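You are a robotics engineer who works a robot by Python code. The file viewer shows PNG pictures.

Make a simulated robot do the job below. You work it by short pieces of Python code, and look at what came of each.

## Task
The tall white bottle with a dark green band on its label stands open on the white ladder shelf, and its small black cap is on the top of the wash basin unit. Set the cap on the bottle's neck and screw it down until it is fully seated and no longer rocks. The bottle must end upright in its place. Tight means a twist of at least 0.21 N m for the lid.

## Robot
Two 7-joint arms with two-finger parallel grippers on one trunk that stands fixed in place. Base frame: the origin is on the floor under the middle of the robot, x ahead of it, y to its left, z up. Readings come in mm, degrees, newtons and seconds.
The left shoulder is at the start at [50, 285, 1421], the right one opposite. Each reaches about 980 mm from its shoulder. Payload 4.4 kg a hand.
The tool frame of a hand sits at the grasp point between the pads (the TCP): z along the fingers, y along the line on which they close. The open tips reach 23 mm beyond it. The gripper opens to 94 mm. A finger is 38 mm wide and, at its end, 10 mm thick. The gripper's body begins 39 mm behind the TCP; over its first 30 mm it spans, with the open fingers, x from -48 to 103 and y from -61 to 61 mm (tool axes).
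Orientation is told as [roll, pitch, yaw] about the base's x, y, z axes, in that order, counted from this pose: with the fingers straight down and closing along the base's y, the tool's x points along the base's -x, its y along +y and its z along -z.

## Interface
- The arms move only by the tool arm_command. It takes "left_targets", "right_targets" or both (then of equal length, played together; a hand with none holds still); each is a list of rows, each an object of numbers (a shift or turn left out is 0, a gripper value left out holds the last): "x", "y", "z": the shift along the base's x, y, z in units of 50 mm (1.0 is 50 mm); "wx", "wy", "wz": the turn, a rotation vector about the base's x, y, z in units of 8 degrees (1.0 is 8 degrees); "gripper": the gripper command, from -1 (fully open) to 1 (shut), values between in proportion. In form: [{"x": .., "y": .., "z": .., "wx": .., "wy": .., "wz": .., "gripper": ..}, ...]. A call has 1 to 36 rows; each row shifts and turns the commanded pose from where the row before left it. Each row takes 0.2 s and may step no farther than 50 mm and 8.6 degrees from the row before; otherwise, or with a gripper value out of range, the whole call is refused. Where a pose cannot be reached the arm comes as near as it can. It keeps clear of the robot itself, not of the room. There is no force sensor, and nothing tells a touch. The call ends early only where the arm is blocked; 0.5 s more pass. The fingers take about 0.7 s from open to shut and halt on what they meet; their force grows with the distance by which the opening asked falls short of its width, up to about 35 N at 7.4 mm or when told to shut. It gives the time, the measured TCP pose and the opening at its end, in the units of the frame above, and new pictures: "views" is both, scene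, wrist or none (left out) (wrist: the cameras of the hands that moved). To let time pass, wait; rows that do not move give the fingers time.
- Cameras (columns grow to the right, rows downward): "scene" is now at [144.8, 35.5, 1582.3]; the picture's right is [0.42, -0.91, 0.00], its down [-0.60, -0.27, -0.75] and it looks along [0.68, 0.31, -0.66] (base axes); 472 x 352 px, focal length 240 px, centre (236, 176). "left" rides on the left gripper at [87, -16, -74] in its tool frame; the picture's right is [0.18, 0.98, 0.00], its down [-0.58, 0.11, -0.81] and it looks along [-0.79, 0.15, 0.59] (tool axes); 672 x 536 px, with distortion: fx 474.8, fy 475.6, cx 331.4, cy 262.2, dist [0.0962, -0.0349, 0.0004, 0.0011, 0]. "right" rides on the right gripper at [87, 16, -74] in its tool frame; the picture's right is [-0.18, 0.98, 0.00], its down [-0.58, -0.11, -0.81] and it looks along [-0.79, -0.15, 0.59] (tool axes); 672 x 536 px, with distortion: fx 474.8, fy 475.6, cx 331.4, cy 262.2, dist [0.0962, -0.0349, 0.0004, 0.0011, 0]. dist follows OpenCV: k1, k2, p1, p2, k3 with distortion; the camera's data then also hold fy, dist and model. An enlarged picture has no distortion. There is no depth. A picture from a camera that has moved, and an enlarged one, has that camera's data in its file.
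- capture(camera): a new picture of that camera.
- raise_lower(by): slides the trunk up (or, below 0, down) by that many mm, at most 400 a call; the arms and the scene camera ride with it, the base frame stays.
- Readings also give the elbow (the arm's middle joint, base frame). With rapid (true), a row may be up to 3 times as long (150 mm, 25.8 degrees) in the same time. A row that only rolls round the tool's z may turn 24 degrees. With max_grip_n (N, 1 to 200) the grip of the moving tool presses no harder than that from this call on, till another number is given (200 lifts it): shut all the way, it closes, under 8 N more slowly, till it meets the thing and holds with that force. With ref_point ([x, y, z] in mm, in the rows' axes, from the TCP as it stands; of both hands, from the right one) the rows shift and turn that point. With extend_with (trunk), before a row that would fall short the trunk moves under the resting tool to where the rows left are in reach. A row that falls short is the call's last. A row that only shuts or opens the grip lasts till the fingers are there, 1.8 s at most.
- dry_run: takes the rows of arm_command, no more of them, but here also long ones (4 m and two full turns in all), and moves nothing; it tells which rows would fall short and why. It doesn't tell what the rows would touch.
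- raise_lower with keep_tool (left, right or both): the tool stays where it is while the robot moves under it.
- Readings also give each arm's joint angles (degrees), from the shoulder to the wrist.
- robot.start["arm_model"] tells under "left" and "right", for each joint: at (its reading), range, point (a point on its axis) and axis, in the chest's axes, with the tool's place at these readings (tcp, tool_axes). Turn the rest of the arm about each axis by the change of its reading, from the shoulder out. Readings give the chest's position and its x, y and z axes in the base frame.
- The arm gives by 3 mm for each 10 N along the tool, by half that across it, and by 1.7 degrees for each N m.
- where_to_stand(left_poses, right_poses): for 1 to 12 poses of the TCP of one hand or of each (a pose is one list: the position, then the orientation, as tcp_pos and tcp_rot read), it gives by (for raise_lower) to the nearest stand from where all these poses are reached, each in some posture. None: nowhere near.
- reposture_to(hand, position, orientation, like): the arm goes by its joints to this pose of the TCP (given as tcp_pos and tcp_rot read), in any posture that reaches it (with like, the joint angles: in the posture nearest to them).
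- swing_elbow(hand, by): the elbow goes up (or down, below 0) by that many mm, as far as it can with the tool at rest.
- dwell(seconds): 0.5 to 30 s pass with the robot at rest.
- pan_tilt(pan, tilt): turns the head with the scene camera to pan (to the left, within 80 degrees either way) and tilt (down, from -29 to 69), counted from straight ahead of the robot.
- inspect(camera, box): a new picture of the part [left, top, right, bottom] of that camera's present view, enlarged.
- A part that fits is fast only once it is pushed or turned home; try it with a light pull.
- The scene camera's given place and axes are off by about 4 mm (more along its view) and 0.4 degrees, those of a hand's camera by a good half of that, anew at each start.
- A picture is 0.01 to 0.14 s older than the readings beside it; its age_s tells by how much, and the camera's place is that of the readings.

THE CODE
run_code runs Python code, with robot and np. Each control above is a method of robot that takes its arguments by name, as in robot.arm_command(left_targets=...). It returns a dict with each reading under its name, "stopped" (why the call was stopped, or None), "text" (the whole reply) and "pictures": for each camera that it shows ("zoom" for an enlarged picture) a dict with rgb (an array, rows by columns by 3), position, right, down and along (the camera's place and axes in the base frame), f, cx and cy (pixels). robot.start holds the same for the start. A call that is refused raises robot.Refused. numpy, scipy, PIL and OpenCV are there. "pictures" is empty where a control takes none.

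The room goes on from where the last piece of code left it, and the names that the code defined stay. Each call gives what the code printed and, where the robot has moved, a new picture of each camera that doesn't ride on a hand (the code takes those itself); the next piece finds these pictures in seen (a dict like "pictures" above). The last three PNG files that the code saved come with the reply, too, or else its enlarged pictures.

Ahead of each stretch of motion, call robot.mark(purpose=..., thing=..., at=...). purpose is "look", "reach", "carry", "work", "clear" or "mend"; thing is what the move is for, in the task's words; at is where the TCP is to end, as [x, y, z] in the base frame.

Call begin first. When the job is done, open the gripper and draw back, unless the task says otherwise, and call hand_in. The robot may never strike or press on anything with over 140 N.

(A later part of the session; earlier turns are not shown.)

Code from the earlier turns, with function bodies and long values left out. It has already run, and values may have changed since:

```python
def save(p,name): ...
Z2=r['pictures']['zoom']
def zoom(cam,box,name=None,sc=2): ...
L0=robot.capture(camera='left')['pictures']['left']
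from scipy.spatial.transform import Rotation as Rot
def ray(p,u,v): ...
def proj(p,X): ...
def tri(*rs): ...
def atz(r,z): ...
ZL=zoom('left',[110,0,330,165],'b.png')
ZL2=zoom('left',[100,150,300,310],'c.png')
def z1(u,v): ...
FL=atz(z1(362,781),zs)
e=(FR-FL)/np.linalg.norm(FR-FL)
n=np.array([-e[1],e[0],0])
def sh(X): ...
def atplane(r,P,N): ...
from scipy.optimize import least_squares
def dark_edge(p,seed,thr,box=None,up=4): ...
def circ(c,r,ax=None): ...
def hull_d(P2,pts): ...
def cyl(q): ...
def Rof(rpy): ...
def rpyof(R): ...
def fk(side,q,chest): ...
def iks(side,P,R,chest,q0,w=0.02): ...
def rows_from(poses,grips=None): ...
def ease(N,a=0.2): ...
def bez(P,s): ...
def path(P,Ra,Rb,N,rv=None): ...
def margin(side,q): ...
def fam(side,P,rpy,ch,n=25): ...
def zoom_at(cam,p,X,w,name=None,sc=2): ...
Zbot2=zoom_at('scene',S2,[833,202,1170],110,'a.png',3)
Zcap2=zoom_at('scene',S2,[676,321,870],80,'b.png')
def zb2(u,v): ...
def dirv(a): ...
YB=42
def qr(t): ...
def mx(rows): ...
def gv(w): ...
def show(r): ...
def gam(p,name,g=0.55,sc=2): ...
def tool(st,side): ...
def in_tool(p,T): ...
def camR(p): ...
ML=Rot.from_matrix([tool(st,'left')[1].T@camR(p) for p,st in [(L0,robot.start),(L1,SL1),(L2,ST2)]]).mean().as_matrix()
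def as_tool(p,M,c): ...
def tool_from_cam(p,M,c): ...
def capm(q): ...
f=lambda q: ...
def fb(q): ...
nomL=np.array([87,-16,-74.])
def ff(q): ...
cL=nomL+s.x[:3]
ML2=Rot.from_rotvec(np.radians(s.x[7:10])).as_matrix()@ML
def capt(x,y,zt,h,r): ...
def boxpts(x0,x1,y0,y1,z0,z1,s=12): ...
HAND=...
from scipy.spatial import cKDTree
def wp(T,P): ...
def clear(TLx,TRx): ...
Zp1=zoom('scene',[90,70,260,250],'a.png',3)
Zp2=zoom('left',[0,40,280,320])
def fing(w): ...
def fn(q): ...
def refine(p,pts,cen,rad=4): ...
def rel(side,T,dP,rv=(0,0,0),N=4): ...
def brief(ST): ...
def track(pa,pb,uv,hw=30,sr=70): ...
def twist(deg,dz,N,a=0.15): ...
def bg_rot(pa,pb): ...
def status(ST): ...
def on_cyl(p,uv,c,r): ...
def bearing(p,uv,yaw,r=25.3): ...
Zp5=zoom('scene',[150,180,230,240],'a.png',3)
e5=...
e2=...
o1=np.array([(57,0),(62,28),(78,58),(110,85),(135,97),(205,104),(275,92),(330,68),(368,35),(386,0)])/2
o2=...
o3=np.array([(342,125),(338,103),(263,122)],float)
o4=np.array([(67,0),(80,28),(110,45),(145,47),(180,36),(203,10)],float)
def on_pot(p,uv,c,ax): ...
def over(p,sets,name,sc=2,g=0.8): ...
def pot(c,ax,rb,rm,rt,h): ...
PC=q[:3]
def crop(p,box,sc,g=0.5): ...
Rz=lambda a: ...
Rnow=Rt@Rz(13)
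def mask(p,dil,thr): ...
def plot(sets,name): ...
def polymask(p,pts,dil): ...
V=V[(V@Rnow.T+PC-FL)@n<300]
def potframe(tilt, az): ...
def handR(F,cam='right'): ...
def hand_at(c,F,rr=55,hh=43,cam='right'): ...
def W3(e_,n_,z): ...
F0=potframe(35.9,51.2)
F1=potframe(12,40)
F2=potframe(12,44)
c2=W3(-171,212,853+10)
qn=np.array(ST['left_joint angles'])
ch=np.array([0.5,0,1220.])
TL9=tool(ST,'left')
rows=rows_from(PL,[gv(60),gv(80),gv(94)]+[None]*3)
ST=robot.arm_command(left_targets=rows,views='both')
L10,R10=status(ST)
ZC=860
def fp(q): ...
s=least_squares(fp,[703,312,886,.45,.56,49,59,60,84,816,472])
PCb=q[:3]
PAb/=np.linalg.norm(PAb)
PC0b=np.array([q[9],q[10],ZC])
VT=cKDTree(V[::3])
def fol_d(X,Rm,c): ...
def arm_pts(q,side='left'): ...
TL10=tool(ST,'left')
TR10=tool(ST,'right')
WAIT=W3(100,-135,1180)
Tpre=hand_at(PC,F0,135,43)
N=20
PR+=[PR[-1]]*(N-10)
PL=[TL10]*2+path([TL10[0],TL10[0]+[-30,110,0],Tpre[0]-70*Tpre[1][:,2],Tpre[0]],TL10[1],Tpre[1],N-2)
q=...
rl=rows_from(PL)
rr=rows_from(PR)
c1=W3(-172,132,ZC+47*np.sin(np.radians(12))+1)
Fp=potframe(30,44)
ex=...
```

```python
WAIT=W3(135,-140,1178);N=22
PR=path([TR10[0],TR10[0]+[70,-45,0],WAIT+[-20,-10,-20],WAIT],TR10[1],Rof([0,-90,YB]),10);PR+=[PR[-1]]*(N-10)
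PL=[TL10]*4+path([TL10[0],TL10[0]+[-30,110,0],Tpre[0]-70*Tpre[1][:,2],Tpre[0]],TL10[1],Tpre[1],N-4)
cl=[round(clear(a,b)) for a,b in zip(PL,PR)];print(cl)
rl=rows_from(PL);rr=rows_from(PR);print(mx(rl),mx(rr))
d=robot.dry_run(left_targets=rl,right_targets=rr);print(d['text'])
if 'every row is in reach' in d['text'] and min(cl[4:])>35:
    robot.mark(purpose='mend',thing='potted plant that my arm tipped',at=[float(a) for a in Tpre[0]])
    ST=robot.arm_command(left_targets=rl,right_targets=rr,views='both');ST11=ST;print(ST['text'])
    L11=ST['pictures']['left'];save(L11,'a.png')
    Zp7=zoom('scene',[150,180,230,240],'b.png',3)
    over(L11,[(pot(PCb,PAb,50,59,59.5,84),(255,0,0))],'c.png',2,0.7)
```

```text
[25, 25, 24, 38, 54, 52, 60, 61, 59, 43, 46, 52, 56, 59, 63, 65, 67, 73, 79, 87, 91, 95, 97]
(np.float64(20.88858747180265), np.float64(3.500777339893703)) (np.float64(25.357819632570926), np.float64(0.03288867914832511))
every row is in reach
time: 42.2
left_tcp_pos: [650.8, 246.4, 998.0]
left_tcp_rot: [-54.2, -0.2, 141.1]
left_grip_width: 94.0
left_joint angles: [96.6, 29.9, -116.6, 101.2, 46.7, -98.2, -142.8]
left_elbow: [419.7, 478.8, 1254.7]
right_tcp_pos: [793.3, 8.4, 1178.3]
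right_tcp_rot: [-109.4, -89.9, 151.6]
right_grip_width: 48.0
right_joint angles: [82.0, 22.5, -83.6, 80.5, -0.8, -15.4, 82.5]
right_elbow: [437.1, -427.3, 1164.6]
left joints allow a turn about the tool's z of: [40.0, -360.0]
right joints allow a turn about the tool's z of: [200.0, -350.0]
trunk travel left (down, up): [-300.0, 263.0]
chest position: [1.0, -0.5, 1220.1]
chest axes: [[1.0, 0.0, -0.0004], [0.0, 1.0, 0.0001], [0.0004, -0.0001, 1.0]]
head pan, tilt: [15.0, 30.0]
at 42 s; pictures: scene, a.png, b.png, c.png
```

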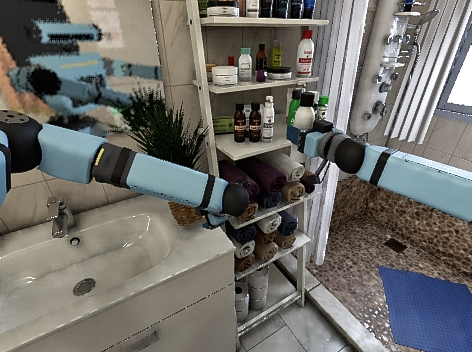

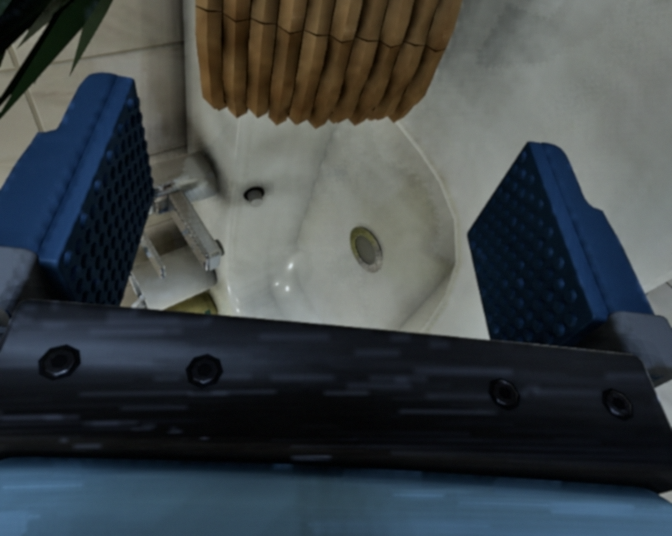

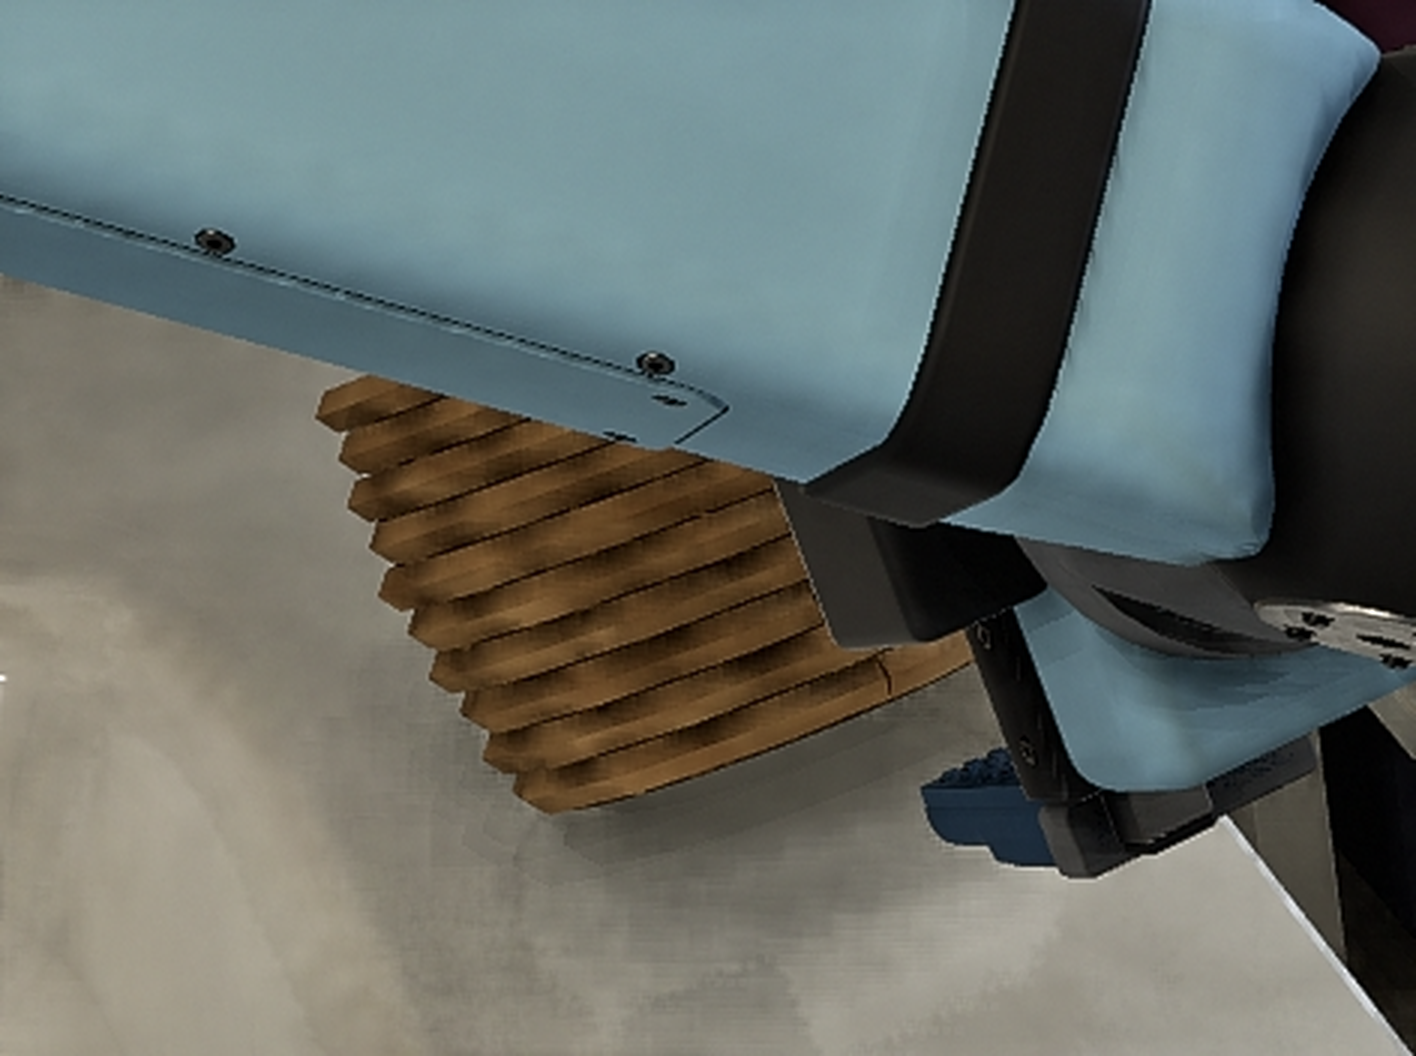

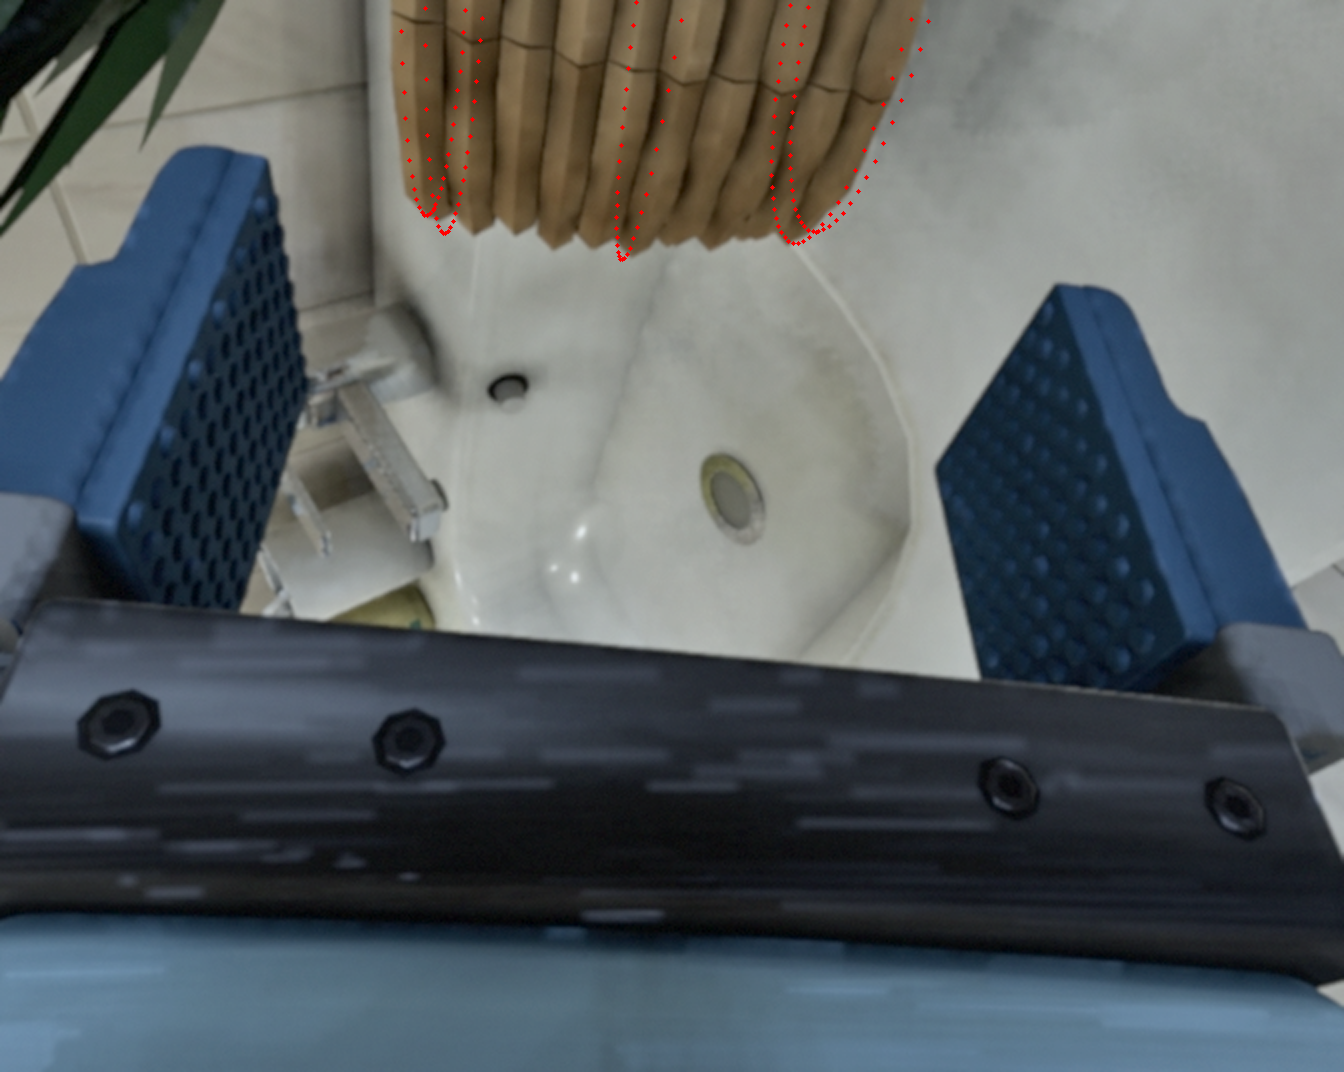

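```python
TL11=tool(ST,'left');Tc=tool_from_cam(L11,ML,nomL);print(TL11[0],Tc[0])
def fixcam(p):
    T=tool_from_cam(p,ML,nomL);q=dict(p);q['position']=T[0]+T[1]@cL
    q['right'],q['down'],q['along']=(T[1]@ML2).T;return q
e11=np.array([(391,5),(392,75),(404,192),(430,220),(473,238),(554,251),(631,257),(711,251),(790,240),(822,225),(855,185),(887,103),(910,50),(923,5)])/2
L11c=fixcam(L11);Zp2c=fixcam(Zp2)
def fp(q):
    c=q[:3];ax=[q[3],q[4],1];rb,rm,rt,h=q[5:9]
    A=pot(c,ax,rb,rm,rt,h);p5=dict(Zp5);p5['position']=Zp5['position']+q[9:12]
    return np.r_[hull_d(proj(p5,A),e5)*.5,hull_d(proj(Zp2c,A),e2)*.4,hull_d(proj(L11c,A),e11)*.8,(A[:,2].min()-ZC)*.5,q[9:12]/4]
s=least_squares(fp,[703,312,886,.45,.56,49,59,60,84,0,0,0]);q=s.x;print(q,np.std(s.fun),s.fun[30:44])
PCc=q[:3];PAc=np.array([q[3],q[4],1]);PAc/=np.linalg.norm(PAc);rb,rm,rt,hp=q[5:9]
tilt=np.degrees(np.arccos(PAc[2]));az=np.degrees(np.arctan2(PAc[1],PAc[0]));print(tilt,az)
print('bottom centre in tool',Tc[1].T@(PCc-Tc[0]),'top',Tc[1].T@(PCc+hp*PAc-Tc[0]),'axis',Tc[1].T@PAc)
Zp8=zoom('left',[170,0,490,160]);over(fixcam(Zp8),[(pot(PCc,PAc,rb,rm,rt,hp),(255,0,0))],'a.png',2,0.7)
```

```text
[650.8 246.4 998. ] [649.91 245.62 998.53]
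[700.48 310.2  886.47   0.51   0.59  48.15  58.64  59.38  84.17   3.64
   2.51  -0.64] 0.6620808203189689 [-0.08  0.34  1.18 -1.3   0.57  0.27 -0.69  0.18 -0.98 -0.27  0.92 -1.1
  0.41  0.01]
37.93530335860854 49.38194382229868
bottom centre in tool [ -0.67  42.55 132.19] top [  0.54 -41.56 135.07] axis [ 0.01 -1.    0.03]
at 42 s; pictures: a.png
```

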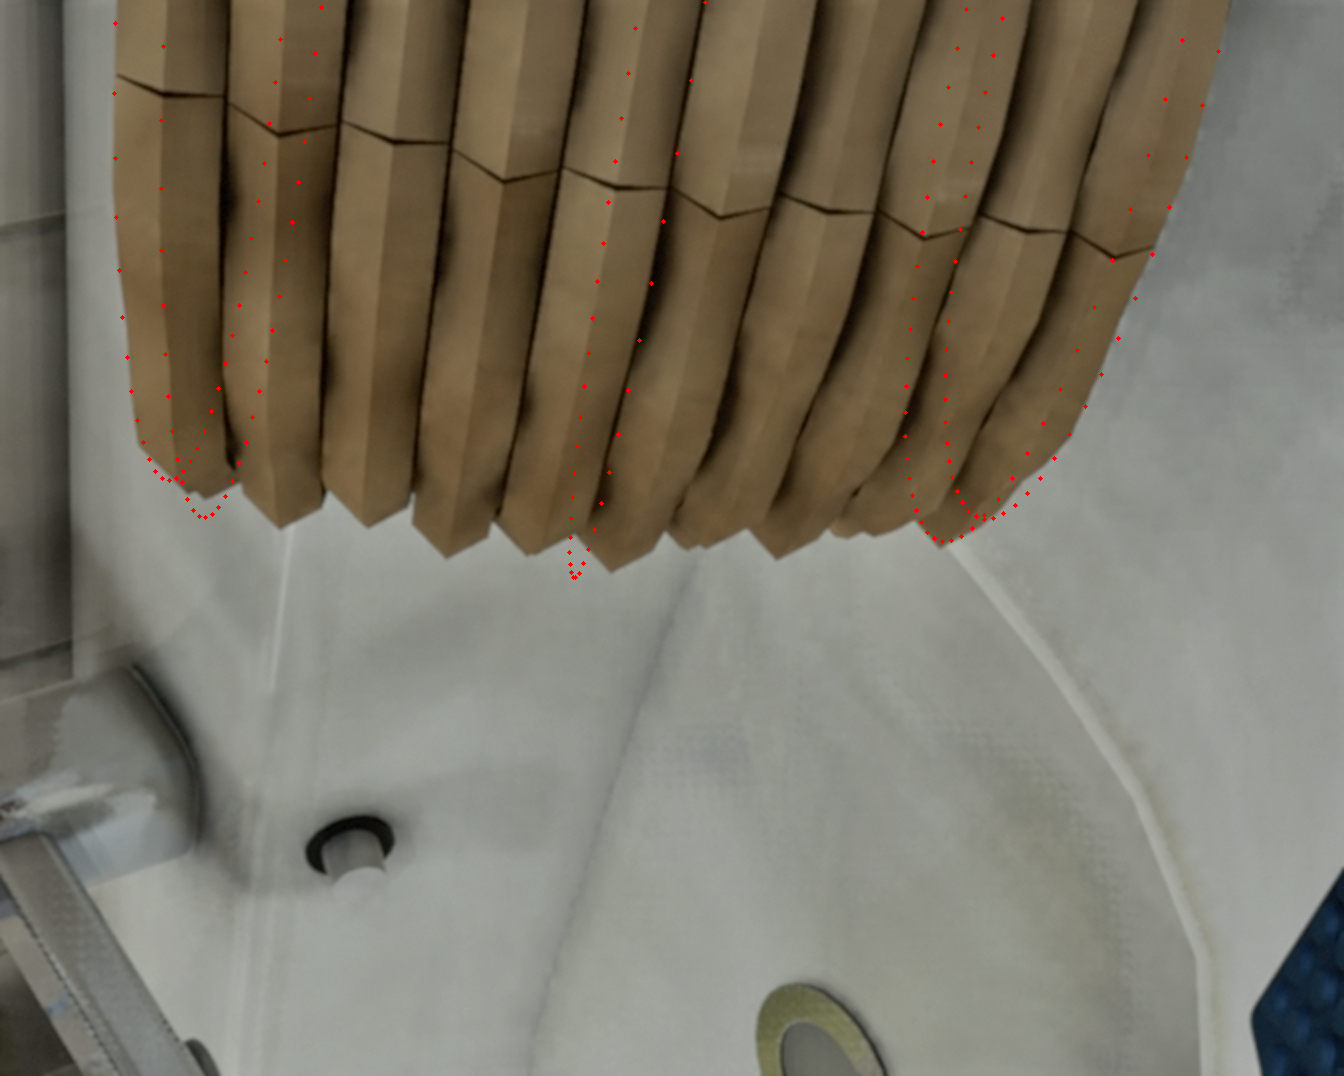

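```python
Fg=potframe(37.5,50)
Tg=hand_at(PCc,Fg,52,42.3)
off=(TL11[0]-Tc[0])*0.5
Tstart=(Tc[0]+off,TL11[1])
P1=path([Tstart[0],Tg[0]-45*Tg[1][:,2],Tg[0]-35*Tg[1][:,2],Tg[0]],Tstart[1],Tg[1],10)
P1=[(p,(R if i<1 else Rot.from_rotvec(Rot.from_matrix(Tg[1]@Tstart[1].T).as_rotvec()*min(1,i/4)).as_matrix()@Tstart[1])) for i,(p,R) in enumerate(P1)]
for p,R in P1: print((Fg.T@(p-PCc)).round(1),end=' ')
rows=rows_from(P1);d=robot.dry_run(left_targets=rows);print(d['text'])
Zf0=zoom('scene',[95,75,215,165])
robot.mark(purpose='mend',thing='potted plant that my arm tipped',at=[float(a) for a in Tg[0]])
ST=robot.arm_command(left_targets=rows,views='both');ST12=ST;brief(ST);print(Tg[0],ST['left_joint angles'])
L12=ST['pictures']['left'];over(fixcam(L12),[(pot(PCc,PAc,rb,rm,rt,hp),(255,0,0))],'a.png',2,0.7)
Zp9=zoom('scene',[150,180,230,240],'b.png',3)
Zf1_=zoom('scene',[95,75,215,165]);print('foliage shift',track(Zf0,Zf1_,(300,130),40,40),'post',track(Zf0,Zf1_,(425,80),30,30))
```

```text
[-132.6   -2.9   39.1] [-128.9   -2.6   39.5] [-120.5   -1.9   40.2] [-111.1   -1.3   40.9] [-101.8   -0.8   41.5] [-92.4  -0.4  41.9] [-83.   -0.1  42.1] [-73.6  -0.   42.3] [-64.2  -0.   42.3] [-55.8  -0.   42.3] [-52.    0.   42.3] every row is in reach
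None t 44.5 L [691.4, 298.0, 950.4] [-52.4, 0.3, 139.7] 94.0 j7 -146.8 | R [793.2, 8.4, 1178.3] 48.0
[690.51 298.33 951.68] [93.2, 33.1, -118.5, 94.1, 42.6, -87.7, -146.8]
foliage shift (array([-0.03, -0.  ]), np.float32(0.9813993)) post (array([-0.02,  0.09]), np.float32(0.9951742))
at 44 s; pictures: scene, a.png, b.png
```

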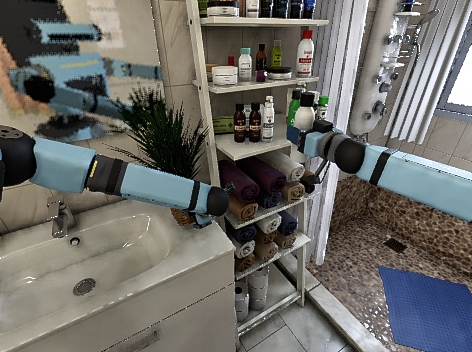

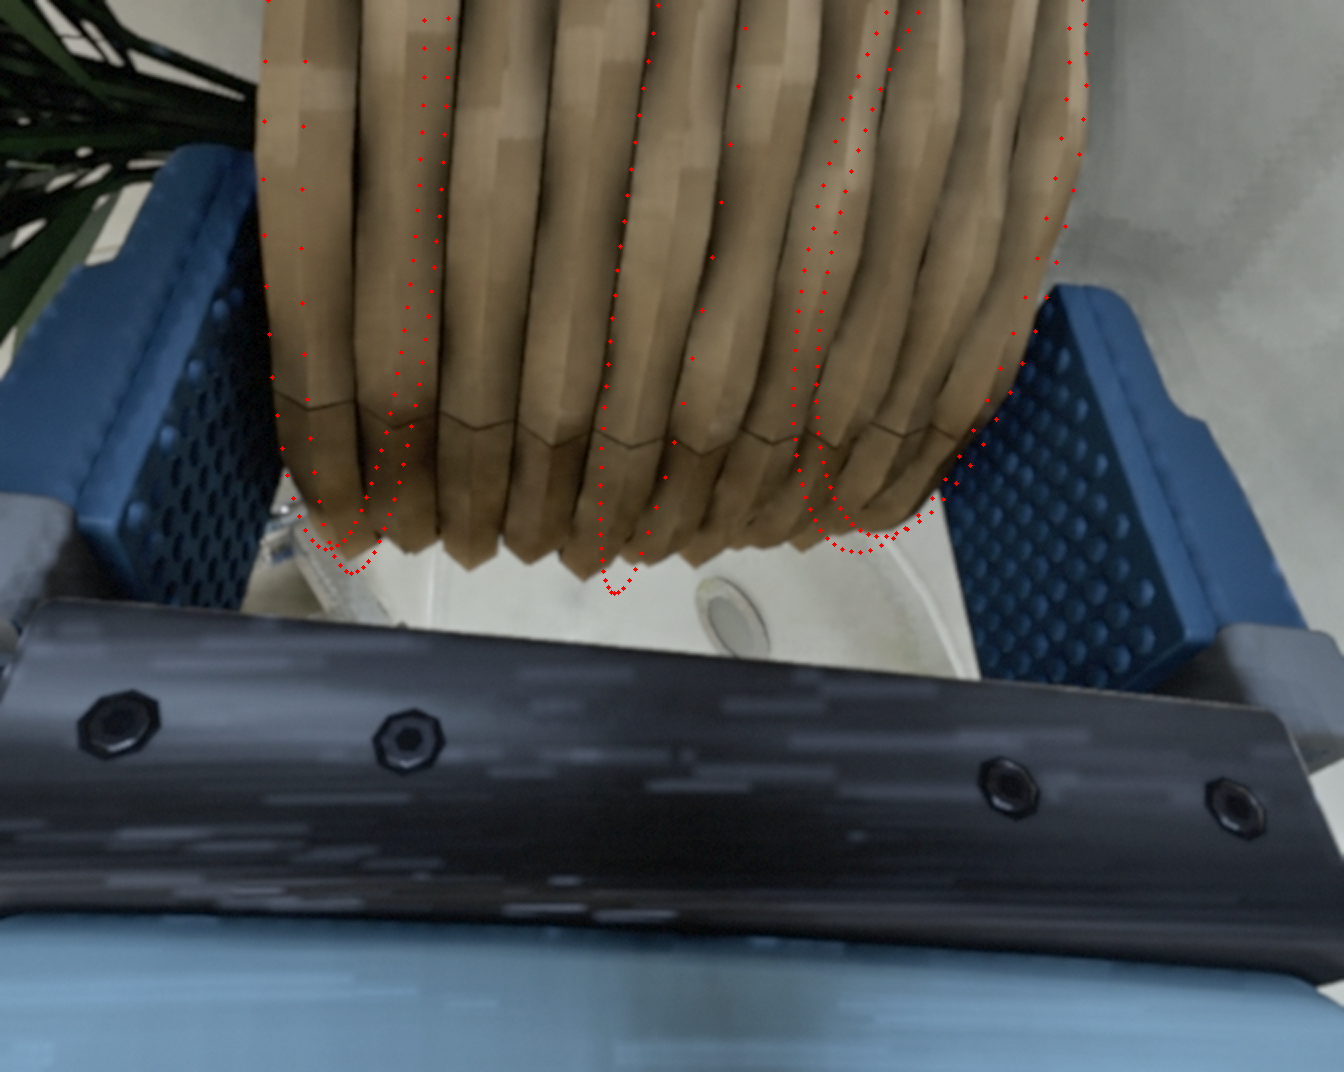

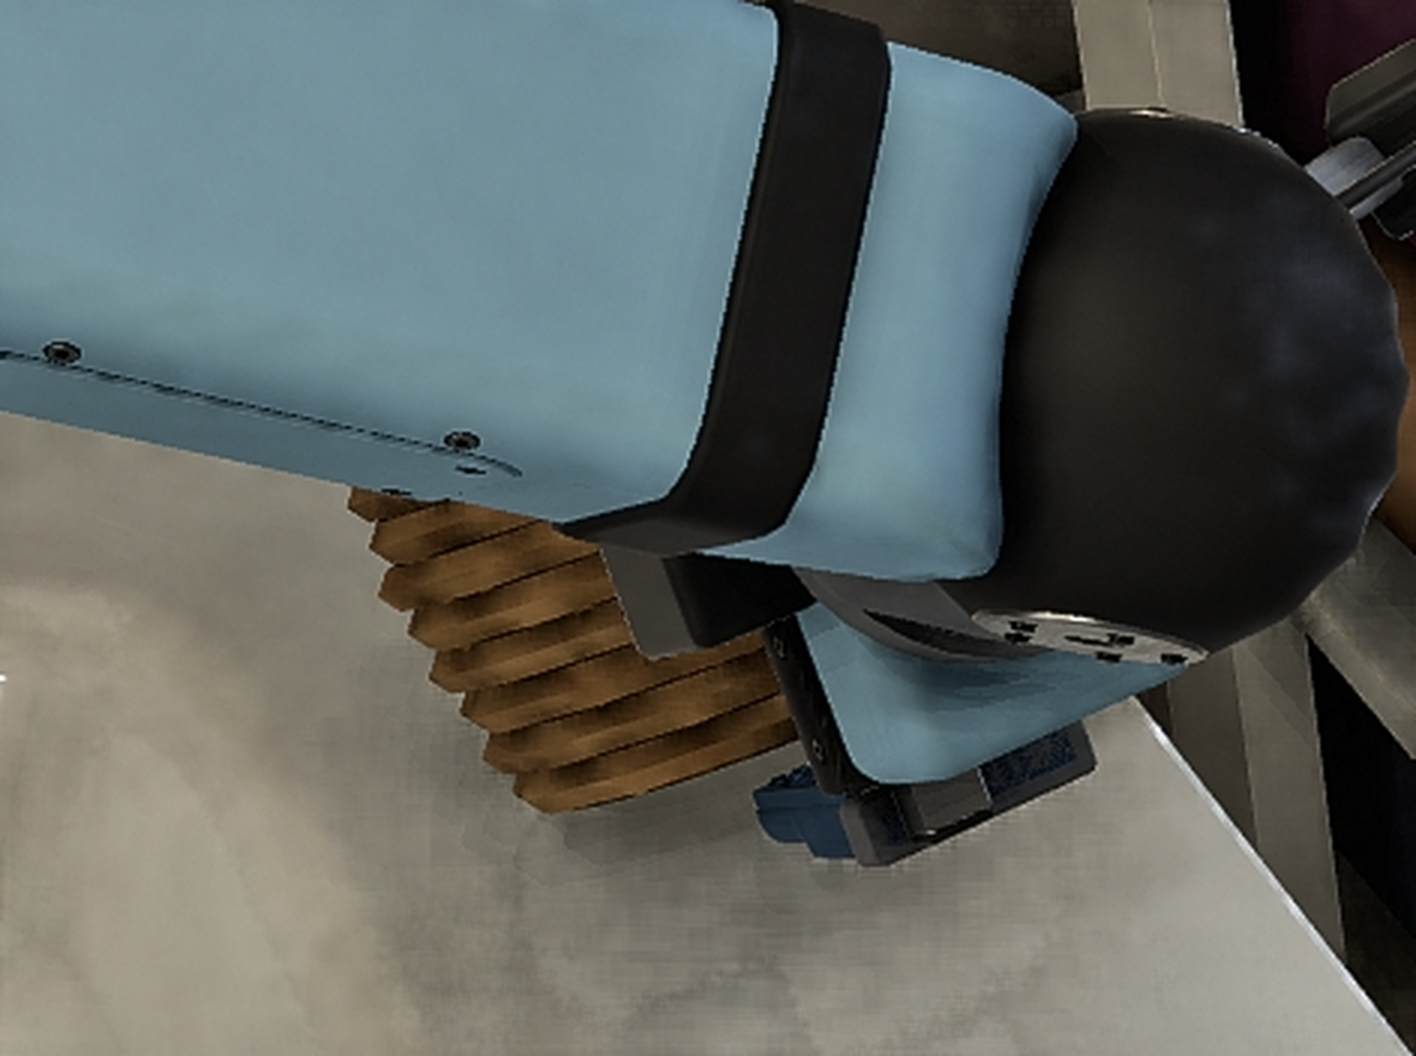

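```python
TL12=tool(ST,'left');dP=(TL12[1][:,2]*3+np.array([0,0,0.5]))/50
ST=robot.arm_command(left_targets=[dict(x=float(dP[0]),y=float(dP[1]),z=float(dP[2])),dict(),dict(gripper=1)],max_grip_n=35,views='both');ST13=ST;brief(ST)
L13=ST['pictures']['left'];over(fixcam(L13),[(pot(PCc,PAc,rb,rm,rt,hp),(255,0,0))],'a.png',2,0.7)
Zf2_=zoom('scene',[95,75,215,165]);print('foliage shift',track(Zf0,Zf2_,(300,130),40,40),'post',track(Zf0,Zf2_,(425,80),30,30))
```

```text
None t 46.0 L [692.9, 298.0, 947.7] [-52.3, 0.2, 139.7] 80.1 j7 -146.9 | R [793.7, 8.5, 1178.0] 48.0
foliage shift (array([-2.03, -0.77]), np.float32(0.89248306)) post (array([-0.13,  0.25]), np.float32(0.9823271))
at 46 s; pictures: scene, a.png
```

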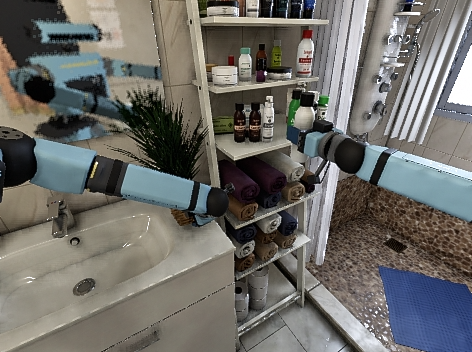

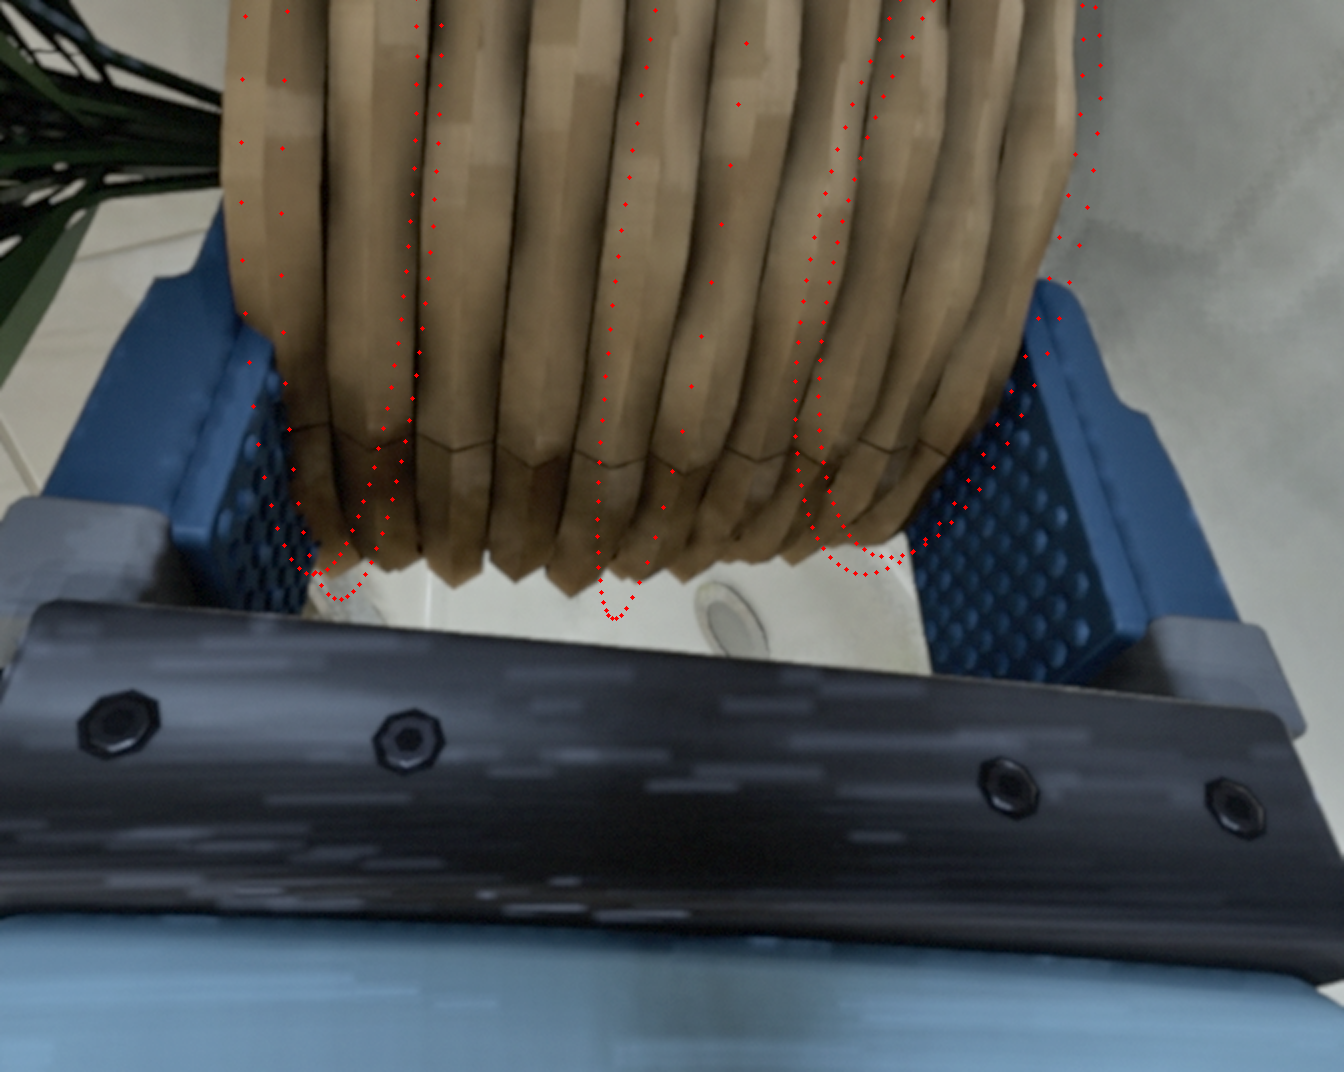

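```python
for uv in[(100,185),(200,290),(290,440),(315,540),(270,660)]: print('bowl edge',sh(atz(ray(Zcap2,uv[0]/2,uv[1]/2),ZC)).round())
print('bowl rear',sh(atz(ray(Zp1,530/3,845/3),ZC)).round(),sh(atz(ray(Zp1,620/3,880/3),ZC)).round(),sh(atz(ray(Zp1,680/3,980/3),ZC)).round())
tl=[(498,379),(494,431),(452,592),(569,714),(693,148),(700,294),(700,550),(600,950),(688,800)]
tb=[(195,546),(152,613),(104,521),(68,410),(110,282),(137,735),(108,951),(142,980),(170,575)]
for a in tl:
    out=[]
    for b in tb:
        X,er=tri(ray(ZL2,a[0]/2,a[1]/2),ray(Zbot2,b[0]/3,b[1]/3))
        if er[0]<4 and sh(X)[1]<300: out.append((b,sh(X).round(),er[0]))
    print(a,out)
TL13=tool(ST,'left');Tc13=tool_from_cam(L13,ML,nomL);Ph=(TL13[0]+Tc13[0])/2;print(TL13[0],Tc13[0])
POST=np.array([W3(e_,151+(z-1074)*0.157+dn,z) for z in range(860,1320,10) for e_ in(-17,0) for dn in(-25,-8,8,25)]+[W3(0,n_,z) for n_ in range(0,290,10) for z in(1065,1081)]+[W3(0,n_,z) for n_ in range(100,290,10) for z in(1250,1264)])
def plant_pose(T):
    # plant frame rides with the hand
    D=T[1]@TL13[1].T;return D@(Rot.align_vectors([PAc],[[0,0,1]])[0].as_matrix()@Rz(13)),T[0]+D@(PCc-Ph)
RR,HH=51,40.8
def hand_for(th_,az_,e_,n_,lift):
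    F=potframe(th_,az_);c=W3(e_,n_,ZC+46*np.sin(np.radians(th_))+lift);return hand_at(c,F,RR,HH)
print('now model',hand_for(37.6,49.7,*sh(PCc)[:2],0)[0],Ph)
q=np.array(ST['left_joint angles']);PLp=[]
for s_ in ease(22,0.2):
    th_=37.6+(12.5-37.6)*s_
    n_=292-82*np.cos(np.radians(th_))-356*np.sin(np.radians(th_))+0.5-10*min(1,s_*6)
    T=hand_for(th_,49.7-10*s_,-143-25*s_,n_,1.5+5*np.sin(np.pi*min(1,s_))**.5);PLp.append(T)
    q,er=iks('left',T[0],T[1],ch,q);Rm,c=plant_pose(T)
    print(T[0].round(),'n',round(n_),'post',round(fol_d(POST,Rm,c)),'arm',round(fol_d(arm_pts(q),Rm,c)-52),'wall',round(292-((V[::5]@Rm.T+c-FL)@n).max()),'hand z',round(wp(T,HAND)[:,2].min()),q.round())
for n_ in(125,150,180,210):
    c=W3(-168,n_,ZC);print(n_,'upright post',round(fol_d(POST,Rz(3),c)))
```

```text
bowl edge [-235.  141.  860.]
bowl edge [-222.   79.  860.]
bowl edge [-219.    7.  860.]
bowl edge [-225.  -31.  860.]
bowl edge [-247.  -64.  860.]
bowl rear [-270.  161.  860.] [-232.  101.  860.] [-227.    5.  860.]
(498, 379) []
(494, 431) [((152, 613), array([ -86.,   92., 1150.]), 0.1)]
(452, 592) [((68, 410), array([-106.,   80., 1204.]), 0.5)]
(569, 714) [((68, 410), array([ -91.,  117., 1195.]), 2.7)]
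(693, 148) []
(700, 294) []
(700, 550) [((152, 613), array([ -65.,  154., 1126.]), 1.7)]
(600, 950) [((110, 282), array([ -65.,  152., 1215.]), 3.0)]
(688, 800) [((68, 410), array([ -78.,  155., 1185.]), 3.5)]
[692.9 298.  947.7] [692.63 301.46 947.58]
now model [690.44 298.37 951.51] [692.77 299.73 947.64]
[691. 299. 953.] n 10 post 8 arm 96 wall -10 hand z 906 [  93.   33. -118.   94.   43.  -88. -147.]
[690. 299. 954.] n 11 post 8 arm 95 wall -9 hand z 906 [  93.   33. -119.   94.   42.  -88. -147.]
[690. 300. 954.] n 12 post 8 arm 95 wall -7 hand z 906 [  94.   33. -119.   95.   42.  -88. -147.]
[690. 301. 954.] n 14 post 7 arm 95 wall -4 hand z 906 [  94.   33. -119.   95.   41.  -88. -147.]
[690. 302. 953.] n 16 post 6 arm 94 wall -1 hand z 905 [  94.   33. -120.   95.   40.  -88. -146.]
[690. 305. 952.] n 20 post 5 arm 94 wall 2 hand z 905 [  94.   33. -121.   95.   38.  -89. -146.]
[692. 309. 951.] n 26 post 6 arm 94 wall 2 hand z 903 [  94.   33. -121.   95.   37.  -88. -146.]
[694. 314. 950.] n 32 post 5 arm 94 wall 2 hand z 902 [  94.   33. -122.   95.   35.  -88. -146.]
[697. 318. 949.] n 38 post 4 arm 94 wall 3 hand z 901 [  94.   34. -123.   95.   34.  -88. -146.]
[699. 323. 948.] n 44 post 4 arm 94 wall 3 hand z 900 [  94.   34. -123.   94.   32.  -88. -145.]
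[701. 328. 946.] n 51 post 5 arm 94 wall 4 hand z 898 [  94.   34. -124.   94.   31.  -87. -145.]
[704. 332. 945.] n 57 post 5 arm 93 wall 5 hand z 897 [  94.   34. -125.   94.   29.  -87. -145.]
[707. 337. 943.] n 64 post 6 arm 93 wall 5 hand z 895 [  93.   34. -126.   93.   28.  -87. -144.]
[709. 343. 941.] n 71 post 5 arm 93 wall 6 hand z 893 [  93.   34. -126.   93.   26.  -86. -144.]
[712. 348. 939.] n 78 post 6 arm 92 wall 6 hand z 892 [  93.   34. -127.   93.   24.  -86. -144.]
[715. 353. 937.] n 85 post 6 arm 92 wall 7 hand z 890 [  93.   34. -128.   92.   23.  -85. -143.]
[718. 359. 935.] n 92 post 6 arm 92 wall 8 hand z 888 [  93.   34. -128.   91.   21.  -85. -143.]
[721. 364. 933.] n 100 post 7 arm 91 wall 8 hand z 886 [  93.   34. -129.   91.   19.  -85. -142.]
[724. 370. 930.] n 107 post 8 arm 91 wall 9 hand z 882 [  92.   35. -130.   90.   18.  -84. -142.]
[727. 375. 928.] n 114 post 7 arm 90 wall 10 hand z 878 [  92.   35. -130.   89.   16.  -84. -141.]
[729. 379. 926.] n 120 post 7 arm 90 wall 10 hand z 875 [  92.   35. -131.   89.   15.  -83. -141.]
[731. 382. 924.] n 123 post 7 arm 89 wall 10 hand z 873 [  92.   35. -131.   88.   14.  -83. -140.]
[732. 384. 922.] n 125 post 8 arm 89 wall 10 hand z 871 [  91.   35. -131.   88.   14.  -83. -140.]
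125 upright post 5
150 upright post 9
180 upright post 11
210 upright post 15
at 46 s; pictures: none, as the robot has not moved
```

```python
C0=(np.array([692.3,299.4,949.5]),TL13[1])
def plant_T(s_):
    th_=37.6+(12.5-37.6)*s_
    n_=292-82*np.cos(np.radians(th_))-356*np.sin(np.radians(th_))+0.5-8*min(1,s_*6)
    return hand_for(th_,49.7-10*s_,-143-25*s_,n_,2.5+4*np.sin(np.pi*min(1,s_))**.5 if s_<1 else 2.5)
Pa=[C0]+[plant_T(s_*0.3) for s_ in ease(7,0.3)[1:]]
rows=rows_from(Pa);print(mx(rows),robot.dry_run(left_targets=rows)['text'])
robot.mark(purpose='mend',thing='potted plant: back upright to its place',at=[float(a) for a in plant_T(1)[0]])
ST=robot.arm_command(left_targets=rows,views='both');ST14=ST;brief(ST);print(Pa[-1][0],rpyof(Pa[-1][1]))
L14=ST['pictures']['left'];save(L14,'a.png')
for uv in((160,215),(300,231),(460,222),(270,100)): print(track(L13,L14,uv,18,20))
```

```text
(np.float64(5.363731124182065), np.float64(1.4724674633851196)) every row is in reach
None t 48.4 L [695.4, 316.7, 951.1] [-59.9, -0.1, 137.1] 79.8 j7 -145.8 | R [794.4, 7.6, 1176.4] 48.0
[696.29 316.12 950.01] [-59.93   0.   136.7 ]
(array([ 1.69, 11.29]), np.float32(0.6751549))
(array([-1.39, -4.59]), np.float32(0.92613894))
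(array([ 0.22, -0.57]), np.float32(0.9162857))
(array([-1.94, -3.32]), np.float32(0.9881239))
at 48 s; pictures: scene, a.png
```

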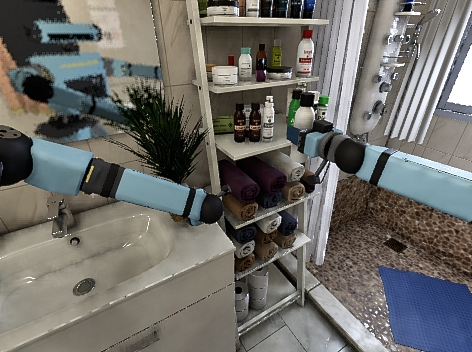

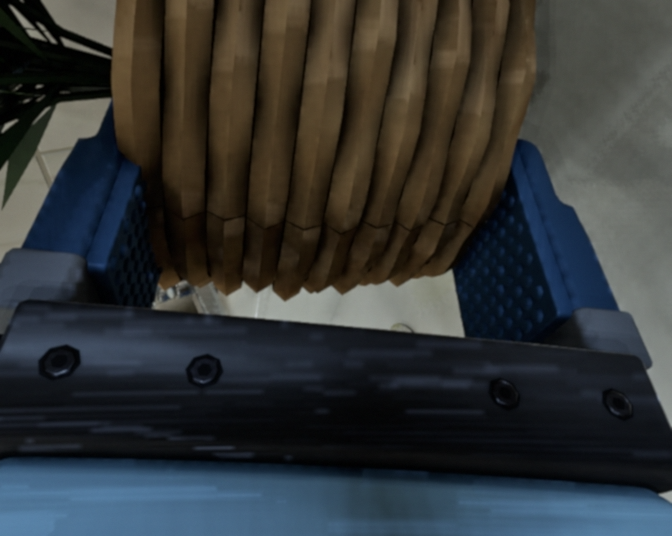

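```python
Pb=[Pa[-1]]+[plant_T(0.3+0.7*s_) for s_ in ease(12,0.25)[1:]]
rows=rows_from(Pb);d=robot.dry_run(left_targets=rows);print(mx(rows),d['text'])
ST=robot.arm_command(left_targets=rows,views='both');ST15=ST;brief(ST);print(Pb[-1][0],rpyof(Pb[-1][1]),ST['left_joint angles'],ST['left_elbow'])
L15=ST['pictures']['left'];save(L15,'a.png')
for uv in((200,215),(300,231),(460,222),(270,100)): print(track(L14,L15,uv,18,20))
Zp10=zoom('scene',[95,75,255,245]);gam(Zp10,'b.png',0.7,3)
```

```text
(np.float64(9.189816204042883), np.float64(1.91040247321518)) every row is in reach
None t 51.3 L [731.5, 385.8, 923.0] [-77.5, -0.1, 130.1] 79.8 j7 -142.4 | R [794.6, 7.7, 1176.3] 48.0
[732.98 385.39 923.33] [-77.5   0.  129.7] [91.2, 36.0, -128.8, 88.7, 13.0, -83.6, -142.4] [399.3, 518.8, 1206.2]
(array([ 1.05, -1.22]), np.float32(0.854538))
(array([  1.91, -13.24]), np.float32(0.74927294))
(array([ 0.85, -0.09]), np.float32(0.88324094))
(array([ 0.81, -4.48]), np.float32(0.970926))
at 51 s; pictures: scene, a.png, b.png
```

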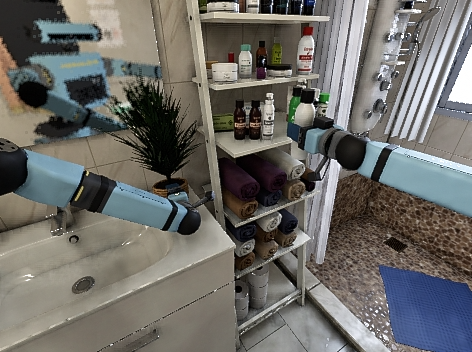

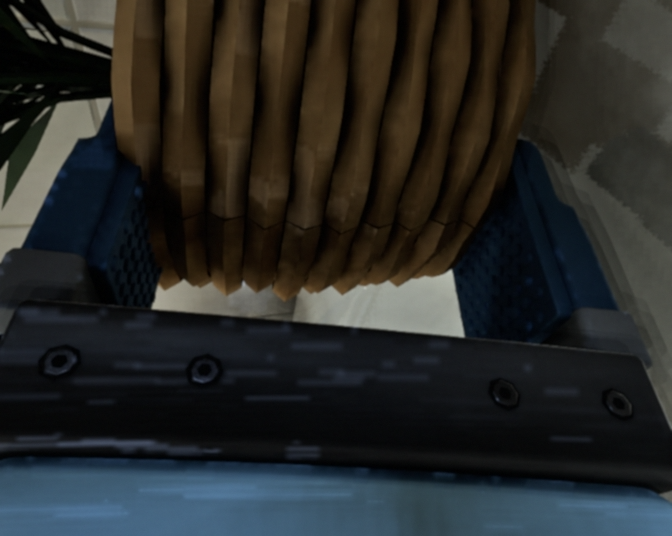

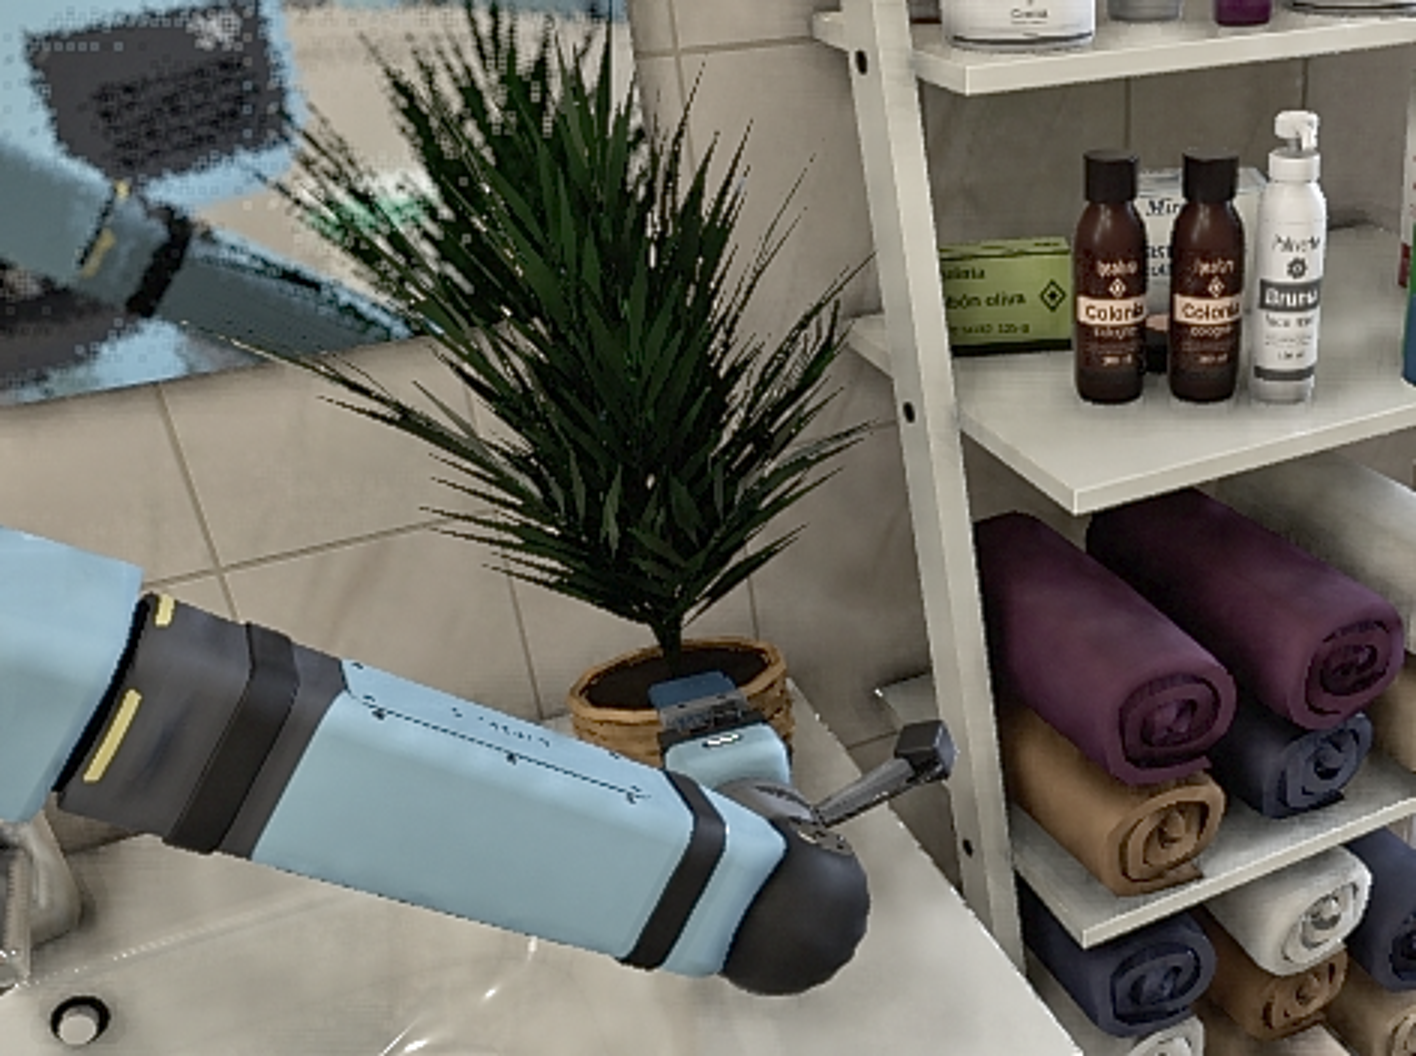

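```python
q=np.array(ST['left_joint angles']);TL15=tool(ST,'left')
def arm_clear(T,c,q,Rm=Rz(3)):
    q,er=iks('left',T[0],T[1],ch,q);pts=fk('left',q,ch)[2]
    return q,round(fol_d(arm_pts(q),Rm,c)-52),round(fol_d(wp(T,HAND),Rm,c)),pts[3].round()
cU=W3(-168,125,ZC)
for q0 in (q,np.array([75,40,-106,88,0,-83,-153.])):
    print('---')
    for nm,T,c in[('now',TL15,cU),('out',(TL15[0]-50*dirv(40),TL15[1]),cU),('push22 start',(W3(-168,125-50-30,ZC+48),handR(potframe(22,45))),cU),('push22 end',(W3(-173,210-50-22,ZC+48),handR(potframe(22,45))),W3(-173,210,ZC)),('push28 start',(W3(-168,125-50-30,ZC+40),handR(potframe(28,45))),cU),('push28 end',(W3(-173,210-50-22,ZC+40),handR(potframe(28,45))),W3(-173,210,ZC))]:
        qq,a,h,el=arm_clear(T,c,q0);print(nm,'arm',a,'hand',h,'elbow',el,qq.round(),'low',round(wp(T,HAND)[:,2].min()))
```

```text
---
now arm 28 hand 2 elbow [ 401.  516. 1208.] [  90.   36. -129.   88.   13.  -84. -142.] low 872
out arm 45 hand 21 elbow [ 403.  514. 1209.] [  90.   35. -129.   95.   13.  -91. -140.] low 872
push22 start arm 31 hand 25 elbow [ 406.  508. 1201.] [  89.   34. -125.   90.   23.  -86. -143.] low 860
push22 end arm 54 hand 20 elbow [ 402.  515. 1200.] [  89.   35. -125.   78.   23.  -74. -147.] low 860
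push28 start arm 27 hand 26 elbow [ 403.  513. 1201.] [  89.   35. -123.   90.   28.  -83. -145.] low 852
push28 end arm 46 hand 21 elbow [ 399.  519. 1199.] [  88.   36. -124.   78.   28.  -71. -151.] low 852
---
now arm 51 hand 2 elbow [ 367.  548. 1135.] [  76.   41. -106.   88.    1.  -85. -155.] low 872
out arm 78 hand 21 elbow [ 366.  548. 1131.] [  75.   41. -107.   95.    0.  -92. -154.] low 872
push22 start arm 60 hand 25 elbow [ 373.  537. 1125.] [  74.   39. -103.   90.   11.  -90. -156.] low 860
push22 end arm 59 hand 20 elbow [ 373.  540. 1132.] [  75.   40. -103.   78.   12.  -78. -159.] low 860
push28 start arm 51 hand 26 elbow [ 371.  540. 1125.] [  74.   40. -101.   90.   16.  -88. -157.] low 852
push28 end arm 50 hand 21 elbow [ 371.  542. 1131.] [  75.   40. -101.   78.   17.  -75. -162.] low 852
at 51 s; pictures: none, as the robot has not moved
```

```python
P=path([TL15[0],TL15[0]-58*dirv(40)+[0,0,1.5]],TL15[1],TL15[1],8)
rows=[dict(gripper=-1,z=0.01),dict(),dict(),dict()]+rows_from(P)
robot.mark(purpose='mend',thing='potted plant: let it settle upright',at=[float(a) for a in P[-1][0]])
ST=robot.arm_command(left_targets=rows,views='both');ST16=ST;brief(ST);print(ST['left_joint angles'],ST['left_elbow'])
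L16=ST['pictures']['left'];over(fixcam(L16),[(pot(cU,[0,0,1],rb,rm,rt,hp),(255,0,0))],'a.png',2,0.7)
Zp11=zoom('scene',[95,75,255,245]);over(Zp11,[(pot(cU,[0,0,1],rb,rm,rt,hp),(255,0,0))],'b.png',3,0.7)
```

```text
None t 54.3 L [687.7, 348.8, 927.0] [-77.5, 0.0, 130.1] 93.9 j7 -141.0 | R [794.1, 7.5, 1176.6] 48.0
[91.1, 35.7, -128.3, 96.9, 13.2, -91.9, -141.0] [400.5, 517.8, 1206.3]
at 54 s; pictures: scene, a.png, b.png
```

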